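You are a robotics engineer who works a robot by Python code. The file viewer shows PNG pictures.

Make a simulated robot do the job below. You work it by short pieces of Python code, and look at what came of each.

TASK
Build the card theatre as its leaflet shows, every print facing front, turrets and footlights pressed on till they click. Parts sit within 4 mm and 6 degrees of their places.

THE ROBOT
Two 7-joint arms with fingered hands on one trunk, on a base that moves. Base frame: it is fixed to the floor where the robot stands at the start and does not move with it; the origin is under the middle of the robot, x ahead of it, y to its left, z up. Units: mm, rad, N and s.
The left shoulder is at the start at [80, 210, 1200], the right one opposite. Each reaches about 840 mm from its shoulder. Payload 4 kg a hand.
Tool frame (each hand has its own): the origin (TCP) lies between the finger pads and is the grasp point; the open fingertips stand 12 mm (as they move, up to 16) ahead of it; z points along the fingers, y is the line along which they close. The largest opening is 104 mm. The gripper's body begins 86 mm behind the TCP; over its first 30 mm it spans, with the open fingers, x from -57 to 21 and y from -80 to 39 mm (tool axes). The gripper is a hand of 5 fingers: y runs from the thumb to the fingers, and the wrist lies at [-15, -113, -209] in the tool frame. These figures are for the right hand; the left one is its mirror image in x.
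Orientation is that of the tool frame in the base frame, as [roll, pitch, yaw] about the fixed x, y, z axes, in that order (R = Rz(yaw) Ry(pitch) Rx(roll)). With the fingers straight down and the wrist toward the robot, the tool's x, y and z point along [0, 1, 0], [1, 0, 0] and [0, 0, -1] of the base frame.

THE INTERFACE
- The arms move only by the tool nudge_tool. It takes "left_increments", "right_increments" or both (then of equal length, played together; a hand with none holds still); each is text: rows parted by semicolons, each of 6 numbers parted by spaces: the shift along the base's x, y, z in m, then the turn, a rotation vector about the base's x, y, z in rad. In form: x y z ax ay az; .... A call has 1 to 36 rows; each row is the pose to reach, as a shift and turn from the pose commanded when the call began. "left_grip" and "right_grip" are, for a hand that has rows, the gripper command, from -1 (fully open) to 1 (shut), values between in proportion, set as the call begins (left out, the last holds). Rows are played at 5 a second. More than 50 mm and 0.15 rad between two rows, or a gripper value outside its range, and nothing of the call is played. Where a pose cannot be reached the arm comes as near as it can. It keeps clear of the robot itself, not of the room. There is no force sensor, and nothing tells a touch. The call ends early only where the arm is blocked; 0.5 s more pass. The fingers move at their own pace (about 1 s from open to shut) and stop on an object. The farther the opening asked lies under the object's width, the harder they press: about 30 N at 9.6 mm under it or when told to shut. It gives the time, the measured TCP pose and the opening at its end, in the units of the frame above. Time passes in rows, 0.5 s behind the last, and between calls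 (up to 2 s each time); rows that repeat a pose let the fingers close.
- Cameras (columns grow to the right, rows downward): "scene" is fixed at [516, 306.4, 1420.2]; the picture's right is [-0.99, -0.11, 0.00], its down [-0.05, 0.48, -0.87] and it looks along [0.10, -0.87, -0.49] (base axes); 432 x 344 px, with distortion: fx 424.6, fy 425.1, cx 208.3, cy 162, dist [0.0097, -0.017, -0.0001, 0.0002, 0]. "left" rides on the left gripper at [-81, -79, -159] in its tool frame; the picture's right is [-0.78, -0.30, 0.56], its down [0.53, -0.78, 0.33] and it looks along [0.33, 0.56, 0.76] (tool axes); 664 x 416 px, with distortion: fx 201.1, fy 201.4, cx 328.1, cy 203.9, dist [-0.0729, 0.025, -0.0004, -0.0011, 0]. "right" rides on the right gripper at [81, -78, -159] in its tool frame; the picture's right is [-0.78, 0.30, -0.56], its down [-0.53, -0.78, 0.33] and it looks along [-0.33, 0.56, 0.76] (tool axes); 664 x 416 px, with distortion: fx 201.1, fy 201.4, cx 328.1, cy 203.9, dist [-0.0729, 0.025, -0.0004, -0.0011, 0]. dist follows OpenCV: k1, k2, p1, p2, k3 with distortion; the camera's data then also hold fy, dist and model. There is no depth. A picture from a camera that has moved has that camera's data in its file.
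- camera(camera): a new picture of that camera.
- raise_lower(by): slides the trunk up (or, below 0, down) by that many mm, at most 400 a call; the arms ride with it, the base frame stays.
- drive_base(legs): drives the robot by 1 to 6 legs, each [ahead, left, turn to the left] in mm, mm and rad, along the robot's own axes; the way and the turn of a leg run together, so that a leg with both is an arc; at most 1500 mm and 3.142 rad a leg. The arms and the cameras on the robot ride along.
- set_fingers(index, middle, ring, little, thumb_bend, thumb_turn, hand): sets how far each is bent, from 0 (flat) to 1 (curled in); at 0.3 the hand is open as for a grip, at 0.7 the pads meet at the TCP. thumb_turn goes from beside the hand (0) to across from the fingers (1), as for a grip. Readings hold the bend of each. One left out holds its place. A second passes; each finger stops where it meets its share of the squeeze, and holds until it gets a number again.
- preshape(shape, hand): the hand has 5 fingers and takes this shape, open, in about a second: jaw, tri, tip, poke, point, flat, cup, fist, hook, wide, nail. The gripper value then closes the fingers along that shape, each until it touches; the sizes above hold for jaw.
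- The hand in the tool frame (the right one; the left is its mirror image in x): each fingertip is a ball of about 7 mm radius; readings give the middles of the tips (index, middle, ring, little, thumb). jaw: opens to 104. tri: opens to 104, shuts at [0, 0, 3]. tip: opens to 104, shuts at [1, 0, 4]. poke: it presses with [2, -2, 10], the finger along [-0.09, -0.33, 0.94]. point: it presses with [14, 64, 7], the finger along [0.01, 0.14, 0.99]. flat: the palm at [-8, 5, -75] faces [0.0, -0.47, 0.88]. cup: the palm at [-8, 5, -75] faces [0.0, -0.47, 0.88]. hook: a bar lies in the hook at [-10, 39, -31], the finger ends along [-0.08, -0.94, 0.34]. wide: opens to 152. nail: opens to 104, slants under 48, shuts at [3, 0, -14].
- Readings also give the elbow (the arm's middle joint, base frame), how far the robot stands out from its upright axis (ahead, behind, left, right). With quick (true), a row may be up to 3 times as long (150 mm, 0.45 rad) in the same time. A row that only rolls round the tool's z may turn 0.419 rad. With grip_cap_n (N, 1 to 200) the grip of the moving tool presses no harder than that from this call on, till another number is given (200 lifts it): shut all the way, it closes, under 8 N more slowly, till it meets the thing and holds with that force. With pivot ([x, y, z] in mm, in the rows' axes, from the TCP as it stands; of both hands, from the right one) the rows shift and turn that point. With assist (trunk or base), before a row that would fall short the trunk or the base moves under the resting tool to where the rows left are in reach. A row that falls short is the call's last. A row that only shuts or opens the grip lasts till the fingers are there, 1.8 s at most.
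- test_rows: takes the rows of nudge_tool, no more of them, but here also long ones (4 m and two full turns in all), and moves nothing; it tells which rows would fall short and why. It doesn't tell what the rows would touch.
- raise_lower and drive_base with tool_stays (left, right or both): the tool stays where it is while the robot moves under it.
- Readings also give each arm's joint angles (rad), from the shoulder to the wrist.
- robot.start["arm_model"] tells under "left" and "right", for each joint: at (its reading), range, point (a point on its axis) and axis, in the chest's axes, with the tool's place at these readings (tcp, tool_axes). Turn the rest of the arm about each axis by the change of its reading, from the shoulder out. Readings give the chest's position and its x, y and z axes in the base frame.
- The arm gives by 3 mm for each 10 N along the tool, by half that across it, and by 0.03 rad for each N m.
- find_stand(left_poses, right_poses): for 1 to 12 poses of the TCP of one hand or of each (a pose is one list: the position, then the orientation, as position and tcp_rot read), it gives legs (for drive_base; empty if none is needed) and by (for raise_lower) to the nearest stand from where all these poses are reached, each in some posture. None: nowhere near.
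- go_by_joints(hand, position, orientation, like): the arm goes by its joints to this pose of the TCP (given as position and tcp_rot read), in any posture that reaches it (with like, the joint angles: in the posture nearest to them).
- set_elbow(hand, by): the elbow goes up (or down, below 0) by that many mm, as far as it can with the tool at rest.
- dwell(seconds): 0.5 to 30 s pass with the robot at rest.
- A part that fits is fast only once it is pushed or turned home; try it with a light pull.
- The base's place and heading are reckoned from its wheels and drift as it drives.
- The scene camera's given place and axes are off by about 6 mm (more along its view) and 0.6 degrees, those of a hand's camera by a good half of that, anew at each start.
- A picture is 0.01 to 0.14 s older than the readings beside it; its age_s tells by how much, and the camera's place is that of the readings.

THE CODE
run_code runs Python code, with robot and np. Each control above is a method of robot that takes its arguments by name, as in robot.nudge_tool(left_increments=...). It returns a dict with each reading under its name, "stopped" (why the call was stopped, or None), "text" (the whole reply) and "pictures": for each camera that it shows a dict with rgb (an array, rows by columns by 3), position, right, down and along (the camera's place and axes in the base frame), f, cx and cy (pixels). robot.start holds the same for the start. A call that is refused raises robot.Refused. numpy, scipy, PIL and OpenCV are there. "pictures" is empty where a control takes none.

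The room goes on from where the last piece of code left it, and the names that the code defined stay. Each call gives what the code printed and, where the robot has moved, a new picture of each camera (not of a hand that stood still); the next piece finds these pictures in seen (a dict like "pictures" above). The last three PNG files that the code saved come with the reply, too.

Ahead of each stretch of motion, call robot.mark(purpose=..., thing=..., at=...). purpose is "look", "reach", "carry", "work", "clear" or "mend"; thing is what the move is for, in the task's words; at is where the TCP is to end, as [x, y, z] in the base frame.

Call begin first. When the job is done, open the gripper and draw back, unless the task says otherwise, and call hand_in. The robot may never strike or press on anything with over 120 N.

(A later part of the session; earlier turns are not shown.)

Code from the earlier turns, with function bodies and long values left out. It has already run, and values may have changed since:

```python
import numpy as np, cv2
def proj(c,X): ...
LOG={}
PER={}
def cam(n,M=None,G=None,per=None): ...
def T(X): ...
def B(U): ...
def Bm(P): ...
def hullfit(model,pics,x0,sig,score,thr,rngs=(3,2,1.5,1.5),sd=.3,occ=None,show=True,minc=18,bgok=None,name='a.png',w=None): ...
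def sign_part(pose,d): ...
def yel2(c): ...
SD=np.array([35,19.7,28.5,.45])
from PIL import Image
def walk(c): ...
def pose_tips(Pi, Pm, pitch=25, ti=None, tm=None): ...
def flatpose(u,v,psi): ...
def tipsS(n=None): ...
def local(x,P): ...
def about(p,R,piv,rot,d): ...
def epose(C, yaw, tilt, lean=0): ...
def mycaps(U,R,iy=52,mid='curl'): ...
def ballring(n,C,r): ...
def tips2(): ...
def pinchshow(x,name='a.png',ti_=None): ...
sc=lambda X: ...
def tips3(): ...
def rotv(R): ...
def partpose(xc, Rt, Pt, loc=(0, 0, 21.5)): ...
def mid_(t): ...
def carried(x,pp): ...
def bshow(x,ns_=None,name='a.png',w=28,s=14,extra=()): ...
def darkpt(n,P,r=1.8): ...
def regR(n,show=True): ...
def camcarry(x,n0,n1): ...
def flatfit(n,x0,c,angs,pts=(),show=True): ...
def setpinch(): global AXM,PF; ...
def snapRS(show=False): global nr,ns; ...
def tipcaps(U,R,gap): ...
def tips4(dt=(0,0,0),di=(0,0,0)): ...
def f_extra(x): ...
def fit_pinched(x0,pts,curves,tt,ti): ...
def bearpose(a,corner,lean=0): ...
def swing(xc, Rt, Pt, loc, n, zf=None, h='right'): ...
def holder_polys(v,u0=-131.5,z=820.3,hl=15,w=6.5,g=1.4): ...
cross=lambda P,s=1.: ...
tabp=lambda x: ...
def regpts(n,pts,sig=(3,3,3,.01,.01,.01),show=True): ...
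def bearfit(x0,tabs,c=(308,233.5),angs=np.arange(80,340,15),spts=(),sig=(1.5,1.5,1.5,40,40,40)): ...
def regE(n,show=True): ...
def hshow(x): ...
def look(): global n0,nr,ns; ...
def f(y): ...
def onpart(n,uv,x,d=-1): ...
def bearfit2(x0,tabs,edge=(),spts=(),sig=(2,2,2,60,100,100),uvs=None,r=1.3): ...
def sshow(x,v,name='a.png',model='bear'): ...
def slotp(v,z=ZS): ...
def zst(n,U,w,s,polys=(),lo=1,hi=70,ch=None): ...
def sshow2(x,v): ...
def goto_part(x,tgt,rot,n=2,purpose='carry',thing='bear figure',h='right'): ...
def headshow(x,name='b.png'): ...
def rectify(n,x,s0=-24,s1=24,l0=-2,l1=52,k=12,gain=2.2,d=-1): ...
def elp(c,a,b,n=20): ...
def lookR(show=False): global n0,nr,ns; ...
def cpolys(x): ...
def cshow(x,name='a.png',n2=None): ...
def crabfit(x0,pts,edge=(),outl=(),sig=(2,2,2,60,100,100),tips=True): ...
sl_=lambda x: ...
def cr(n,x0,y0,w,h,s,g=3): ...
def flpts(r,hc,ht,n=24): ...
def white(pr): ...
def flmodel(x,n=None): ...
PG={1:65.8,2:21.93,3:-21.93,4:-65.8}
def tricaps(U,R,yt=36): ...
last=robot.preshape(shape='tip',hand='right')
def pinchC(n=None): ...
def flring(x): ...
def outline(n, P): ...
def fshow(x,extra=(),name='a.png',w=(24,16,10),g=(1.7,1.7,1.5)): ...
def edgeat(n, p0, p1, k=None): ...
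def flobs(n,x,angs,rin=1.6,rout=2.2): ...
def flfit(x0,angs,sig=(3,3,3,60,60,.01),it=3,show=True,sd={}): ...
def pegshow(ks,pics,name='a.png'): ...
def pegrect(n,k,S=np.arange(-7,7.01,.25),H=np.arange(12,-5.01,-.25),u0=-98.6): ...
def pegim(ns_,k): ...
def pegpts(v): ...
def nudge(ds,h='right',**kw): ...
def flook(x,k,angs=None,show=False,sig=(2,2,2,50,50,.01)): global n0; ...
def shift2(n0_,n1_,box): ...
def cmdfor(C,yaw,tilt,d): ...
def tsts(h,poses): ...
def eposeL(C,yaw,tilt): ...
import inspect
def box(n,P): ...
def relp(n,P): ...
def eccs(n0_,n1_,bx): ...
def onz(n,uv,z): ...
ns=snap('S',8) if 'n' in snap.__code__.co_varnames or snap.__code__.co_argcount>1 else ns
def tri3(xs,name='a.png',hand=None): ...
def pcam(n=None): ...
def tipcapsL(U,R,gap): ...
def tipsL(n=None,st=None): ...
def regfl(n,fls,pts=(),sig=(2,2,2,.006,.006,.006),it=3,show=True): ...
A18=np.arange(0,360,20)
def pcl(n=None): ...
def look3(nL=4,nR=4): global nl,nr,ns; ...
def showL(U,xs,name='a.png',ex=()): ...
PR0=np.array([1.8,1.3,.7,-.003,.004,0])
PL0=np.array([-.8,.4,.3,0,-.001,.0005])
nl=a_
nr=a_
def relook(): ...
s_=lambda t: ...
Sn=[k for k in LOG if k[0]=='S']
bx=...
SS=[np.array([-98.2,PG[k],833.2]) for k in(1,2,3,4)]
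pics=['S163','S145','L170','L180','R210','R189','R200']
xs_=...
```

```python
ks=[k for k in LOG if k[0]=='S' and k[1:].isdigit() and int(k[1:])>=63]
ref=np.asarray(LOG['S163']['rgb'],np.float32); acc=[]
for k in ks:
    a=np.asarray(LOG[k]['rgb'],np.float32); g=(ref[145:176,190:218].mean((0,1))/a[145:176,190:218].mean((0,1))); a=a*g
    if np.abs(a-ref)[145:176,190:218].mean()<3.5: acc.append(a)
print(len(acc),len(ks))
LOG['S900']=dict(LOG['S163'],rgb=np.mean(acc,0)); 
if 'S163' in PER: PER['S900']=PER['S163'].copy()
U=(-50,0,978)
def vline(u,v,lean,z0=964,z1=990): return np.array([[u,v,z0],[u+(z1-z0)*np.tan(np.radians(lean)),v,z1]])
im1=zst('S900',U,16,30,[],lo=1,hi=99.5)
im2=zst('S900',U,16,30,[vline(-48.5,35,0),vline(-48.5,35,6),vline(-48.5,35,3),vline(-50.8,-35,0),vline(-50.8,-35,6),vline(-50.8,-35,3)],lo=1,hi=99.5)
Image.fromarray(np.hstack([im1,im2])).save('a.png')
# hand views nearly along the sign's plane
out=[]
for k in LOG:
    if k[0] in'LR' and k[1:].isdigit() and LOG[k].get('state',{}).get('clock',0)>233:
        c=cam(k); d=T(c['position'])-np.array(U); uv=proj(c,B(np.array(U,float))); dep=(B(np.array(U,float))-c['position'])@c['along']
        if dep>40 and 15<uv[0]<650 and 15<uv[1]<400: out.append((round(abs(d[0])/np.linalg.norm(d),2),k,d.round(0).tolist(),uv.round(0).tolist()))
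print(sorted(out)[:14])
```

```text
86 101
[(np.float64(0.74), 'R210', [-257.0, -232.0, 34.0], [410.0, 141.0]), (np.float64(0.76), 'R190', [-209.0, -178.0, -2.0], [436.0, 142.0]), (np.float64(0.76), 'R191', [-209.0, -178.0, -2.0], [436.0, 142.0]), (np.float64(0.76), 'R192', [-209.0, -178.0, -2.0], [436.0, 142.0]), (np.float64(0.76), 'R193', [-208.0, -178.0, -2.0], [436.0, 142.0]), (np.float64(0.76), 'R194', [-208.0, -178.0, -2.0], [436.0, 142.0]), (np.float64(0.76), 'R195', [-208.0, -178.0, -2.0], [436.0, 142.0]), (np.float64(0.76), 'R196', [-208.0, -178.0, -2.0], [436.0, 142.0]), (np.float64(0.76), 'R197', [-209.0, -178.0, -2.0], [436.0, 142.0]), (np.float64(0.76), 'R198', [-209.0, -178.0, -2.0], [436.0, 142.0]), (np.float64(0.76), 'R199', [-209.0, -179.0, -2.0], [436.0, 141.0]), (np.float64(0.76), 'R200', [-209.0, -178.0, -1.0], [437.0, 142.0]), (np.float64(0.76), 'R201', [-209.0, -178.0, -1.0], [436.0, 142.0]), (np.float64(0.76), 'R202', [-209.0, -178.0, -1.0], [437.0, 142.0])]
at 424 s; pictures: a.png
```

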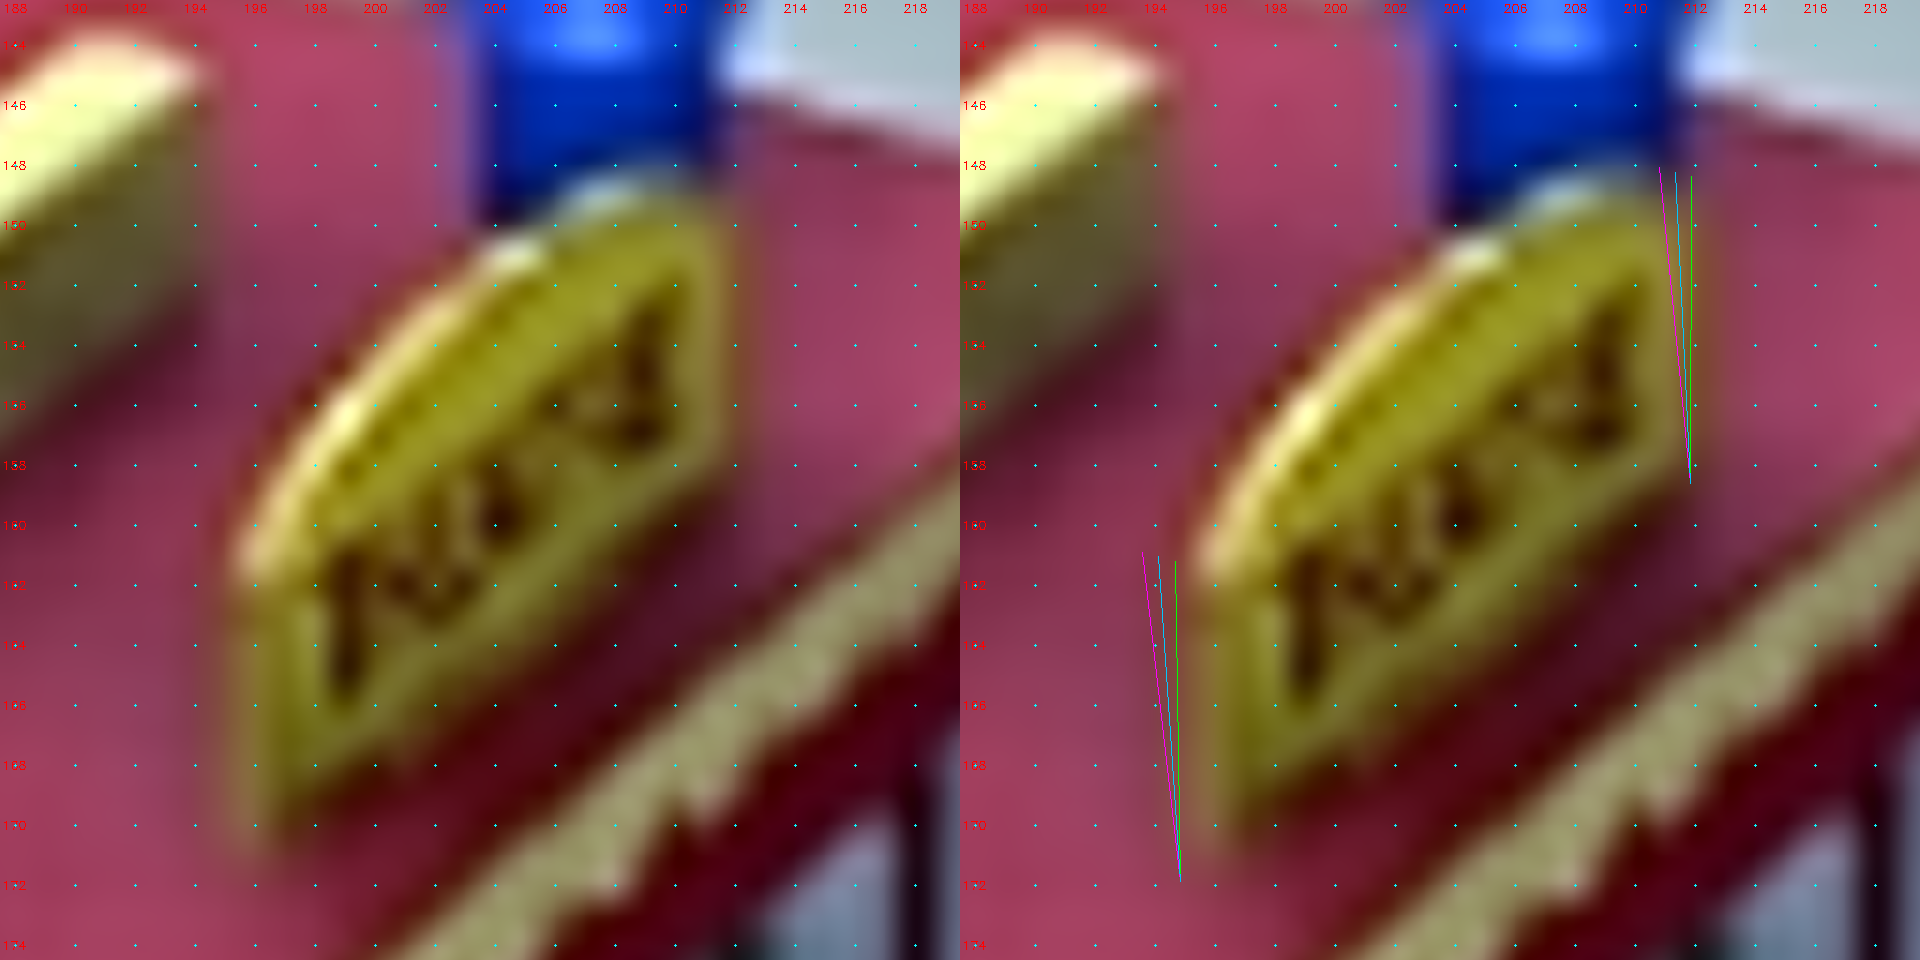

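```python
g=LOG['S900']['rgb'][...,1]
def colcross(y,x0,x1):
    r=g[y,x0:x1+1]; m=(r[0]+r[-1])/2; w=np.abs(np.diff(r)); return x0+.5+(w*np.arange(len(w))).sum()/w.sum()
for nm,ys,a_,b_,P in(('left',range(163,169),193,197,(-48.5,35)),('right',range(152,157),211,214,(-50.8,-35))):
    xs=[colcross(y,a_,b_) for y in ys]; sl=np.polyfit(list(ys),xs,1)[0]
    mod=[(lambda q:(q[1,0]-q[0,0])/(q[1,1]-q[0,1]))(proj(cam('S163'),Bm(vline(*P,l)))) for l in(0,6)]
    print(nm,np.round(xs,2),'lean back deg',round(6*(sl-mod[0])/(mod[1]-mod[0]),1))
def fb(n,P,w,h): uv=proj(cam(n),B(np.array(P,float))); return (int(uv[0]-w),int(uv[1]-h),int(uv[0]+w),int(uv[1]+h))
for nm,P in dict(duck=(-72,52,862),bear=(-71,0,864),crab=(-73,-46,856),s4=(-98,-66,841)).items():
    print(nm,'R190->R200',shift2('R190','R200',fb('R190',P,6,6)) if nm!='duck' else '', 'R200->R208',shift2('R200','R208',fb('R200',P,6,6)) if nm!='duck' else '','S145->S161',shift2('S145','S161',fb('S145',P,4,5)),'S122->S161',shift2('S122','S161',fb('S145',P,4,5)))
Image.fromarray(np.hstack([cr(n_,192,192,36,44,14,2) for n_ in('S145','S148','S161')])).save('a.png')
Image.fromarray(np.hstack([np.rot90(cr('L170',150,85,170,130,7,1.8),-1),np.rot90(cr('R189',280,95,190,130,7,1.8),1)[:1190]])).save('b.png')
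```

```text
left [195.59 195.18 195.14 195.21 195.32 195.41] lean back deg -1.8
right [211.93 211.91 211.87 211.81 211.8 ] lean back deg -1.8
duck R190->R200  R200->R208  S145->S161 [-0.18  0.04] S122->S161 [2.47 4.49]
bear R190->R200 [0.04 0.06] R200->R208 [-0.01 -0.06] S145->S161 [-0.12 -0.02] S122->S161 [-0.12 -0.1 ]
crab R190->R200 [ 0.04 -0.34] R200->R208 [ 0.3  -0.39] S145->S161 [1.31 3.41] S122->S161 [0.97 3.55]
s4 R190->R200 [-0.21 -0.44] R200->R208 [-0.26 -0.12] S145->S161 [-4.7   1.17] S122->S161 [-4.3   2.05]
at 424 s; pictures: a.png, b.png
```

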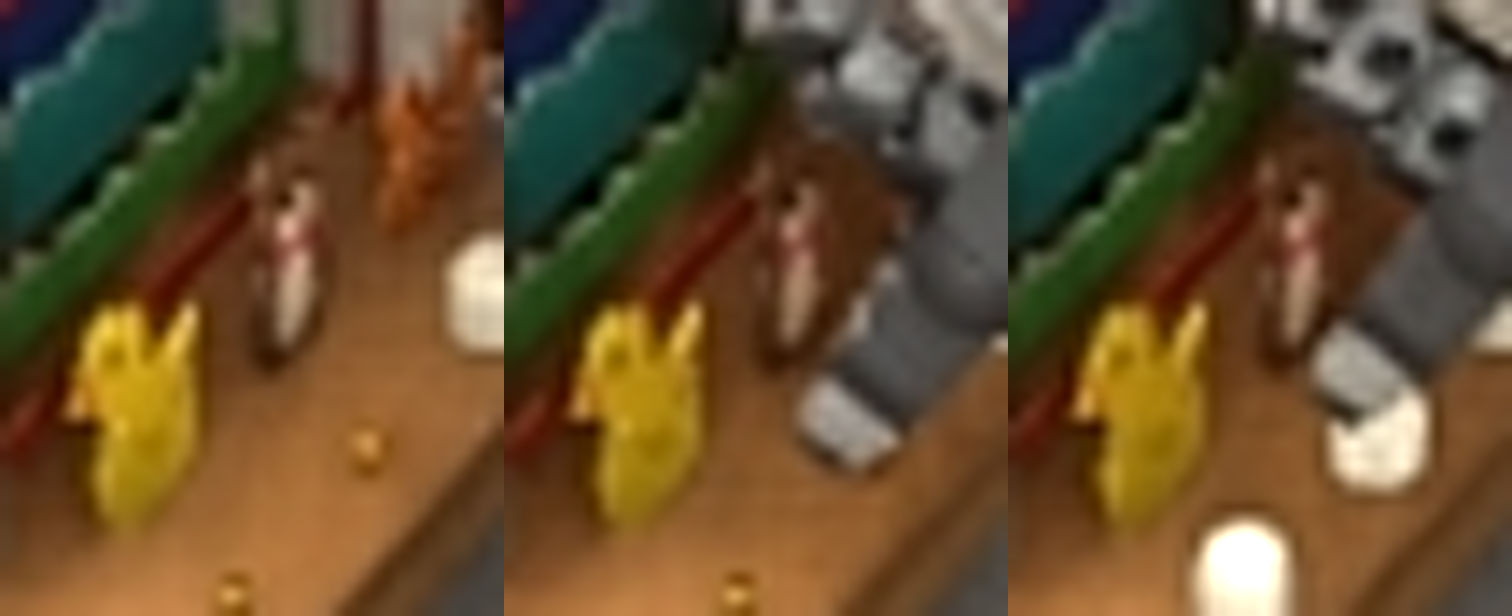

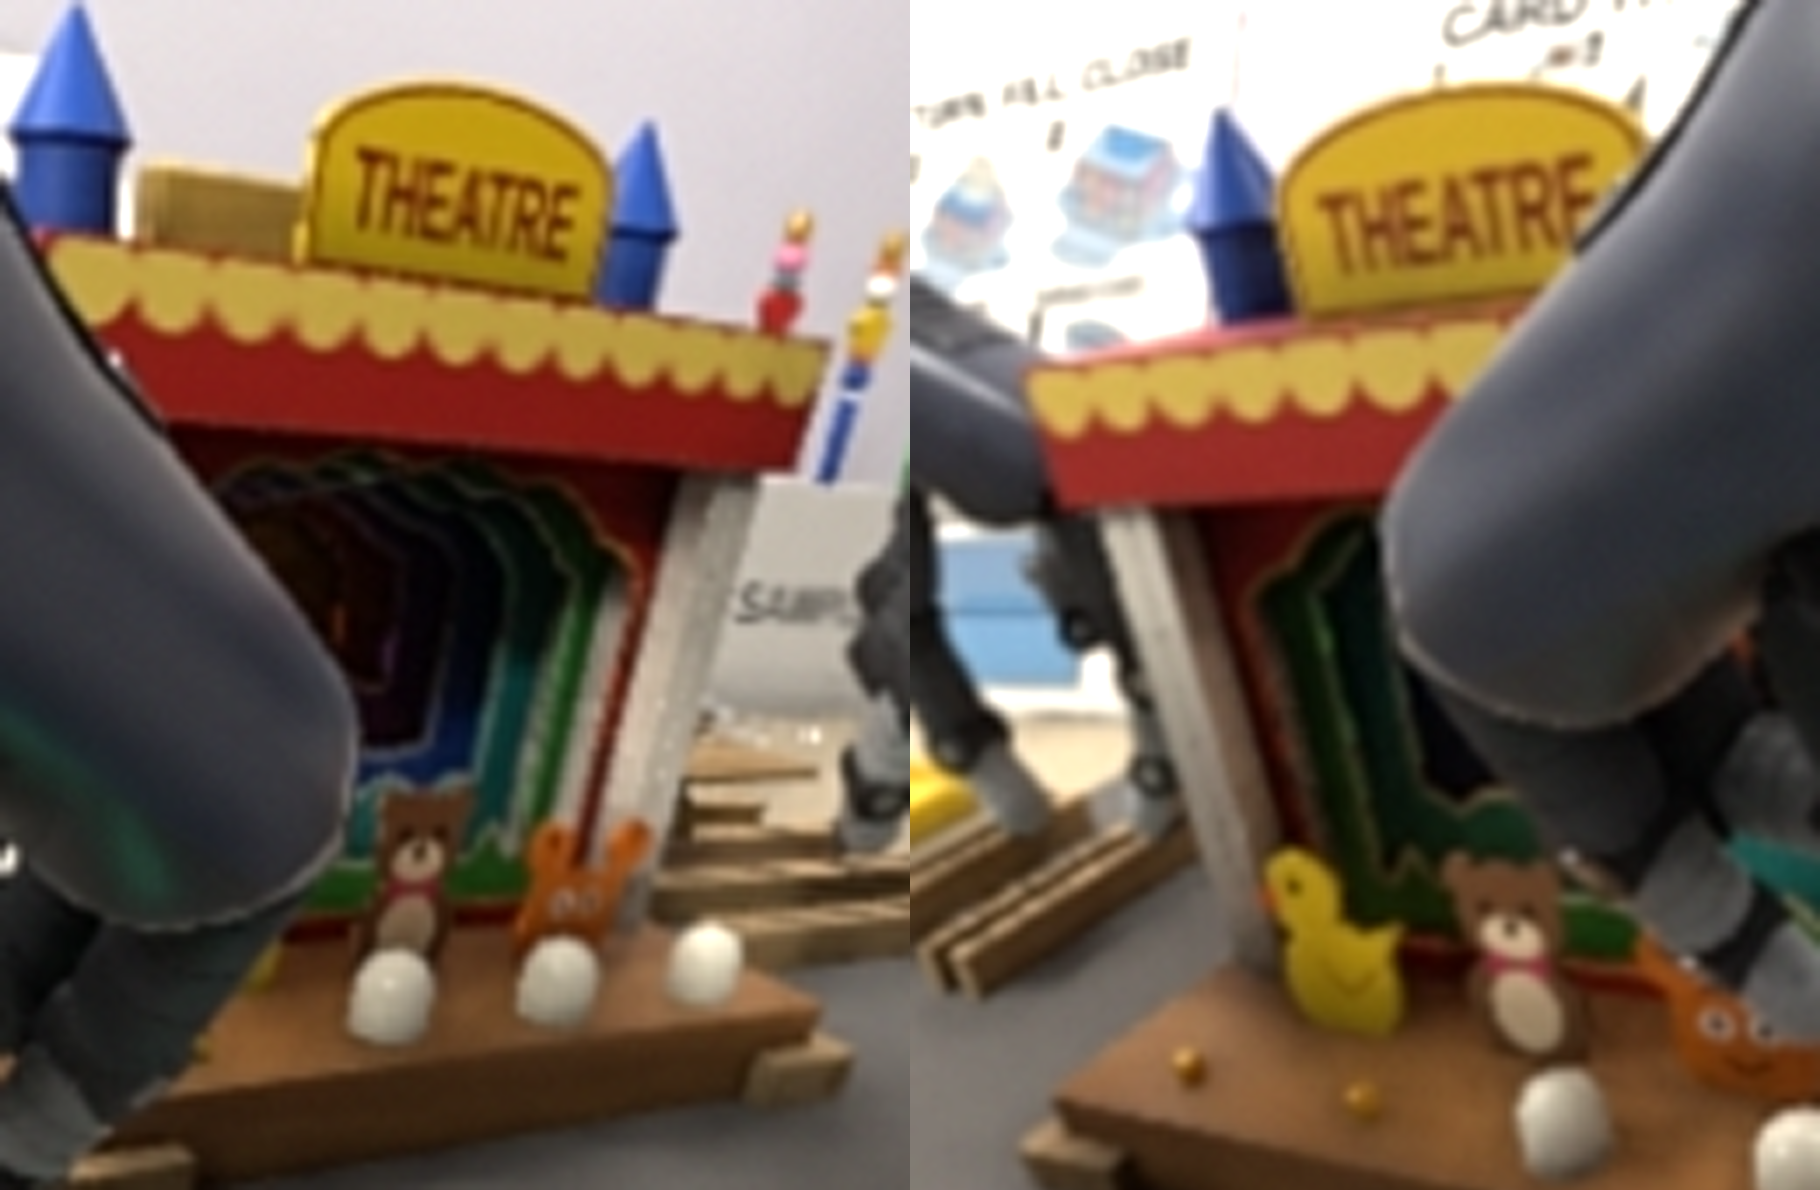

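```python
k0='S0'; a=np.asarray(LOG[k0]['rgb'],np.float32); b=np.asarray(LOG['S163']['rgb'],np.float32)
for nm,bb in dict(leaflet=(20,90,110,170),samples=(168,42,215,120),pens=(160,120,200,140),jig=(226,100,268,140),tray=(20,295,140,340),leaflet2=(1,225,35,300),racks=(98,250,165,292)).items(): print(nm,shift2(k0,'S163',bb))
Image.fromarray(np.hstack([cr(k0,0,0,432,344,2.2,1.3),cr('S163',0,0,432,344,2.2,1.3)])).save('a.png')
print(last['left_finger_gap'],last['right_finger_gap'])
```

```text
leaflet [ 0. -0.]
samples [0.01 0.01]
pens [4.68 1.64]
jig [-0.38 -0.16]
tray [-0.01 -0.01]
leaflet2 [ 0.03 -0.  ]
racks [-4.12 -5.65]
98.8 103.9
at 424 s; pictures: a.png
```

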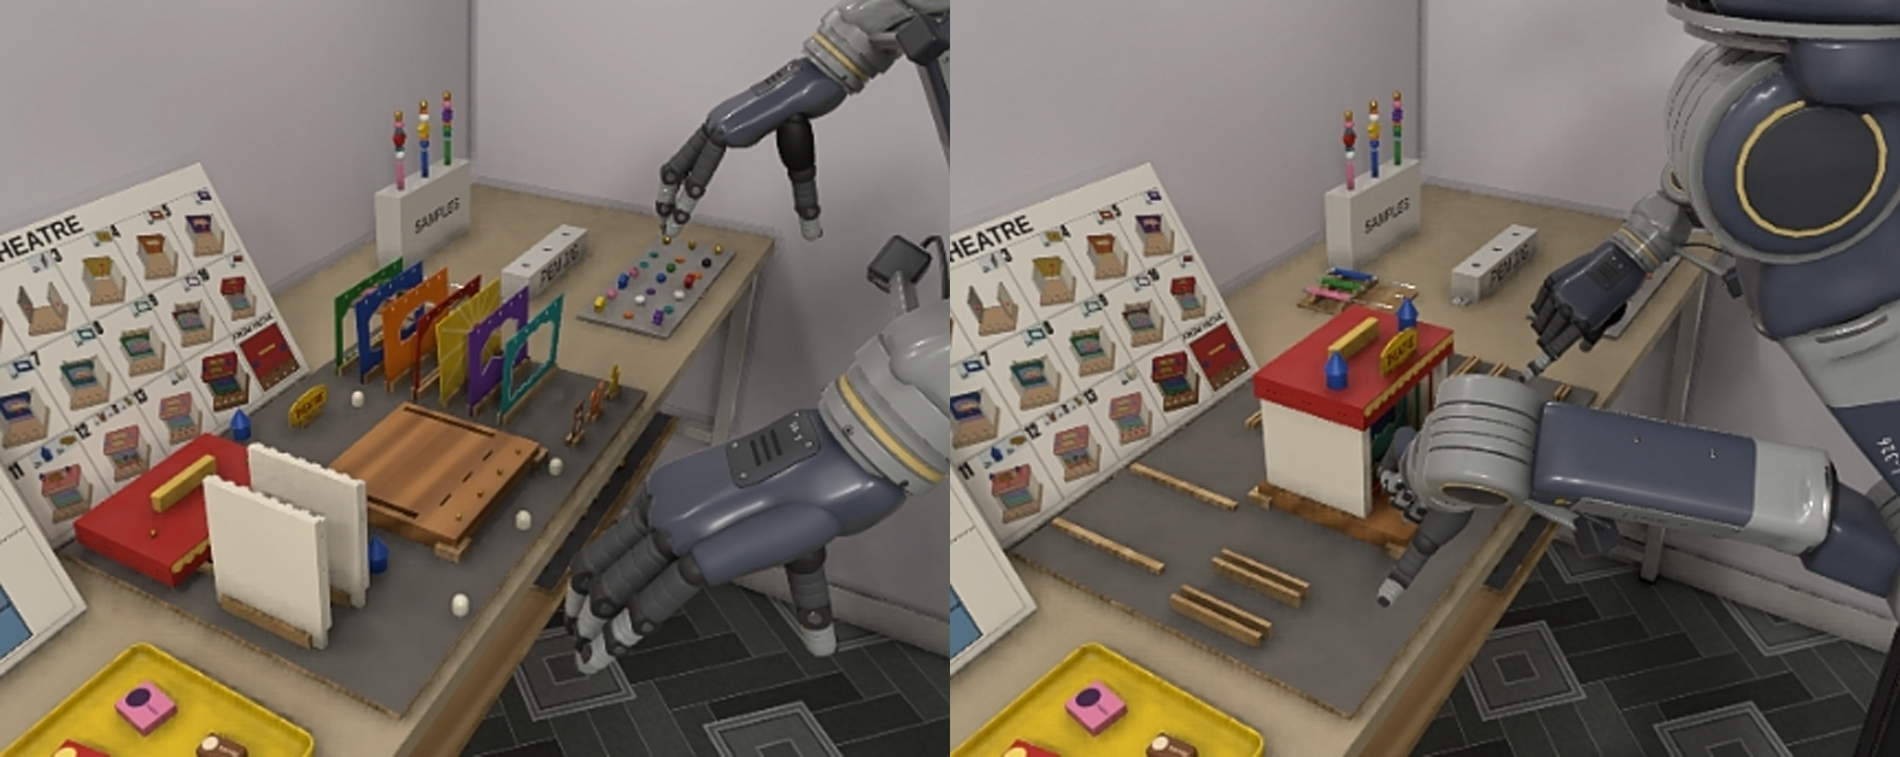

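Request:
hand_in()

```text
Handed in.
```

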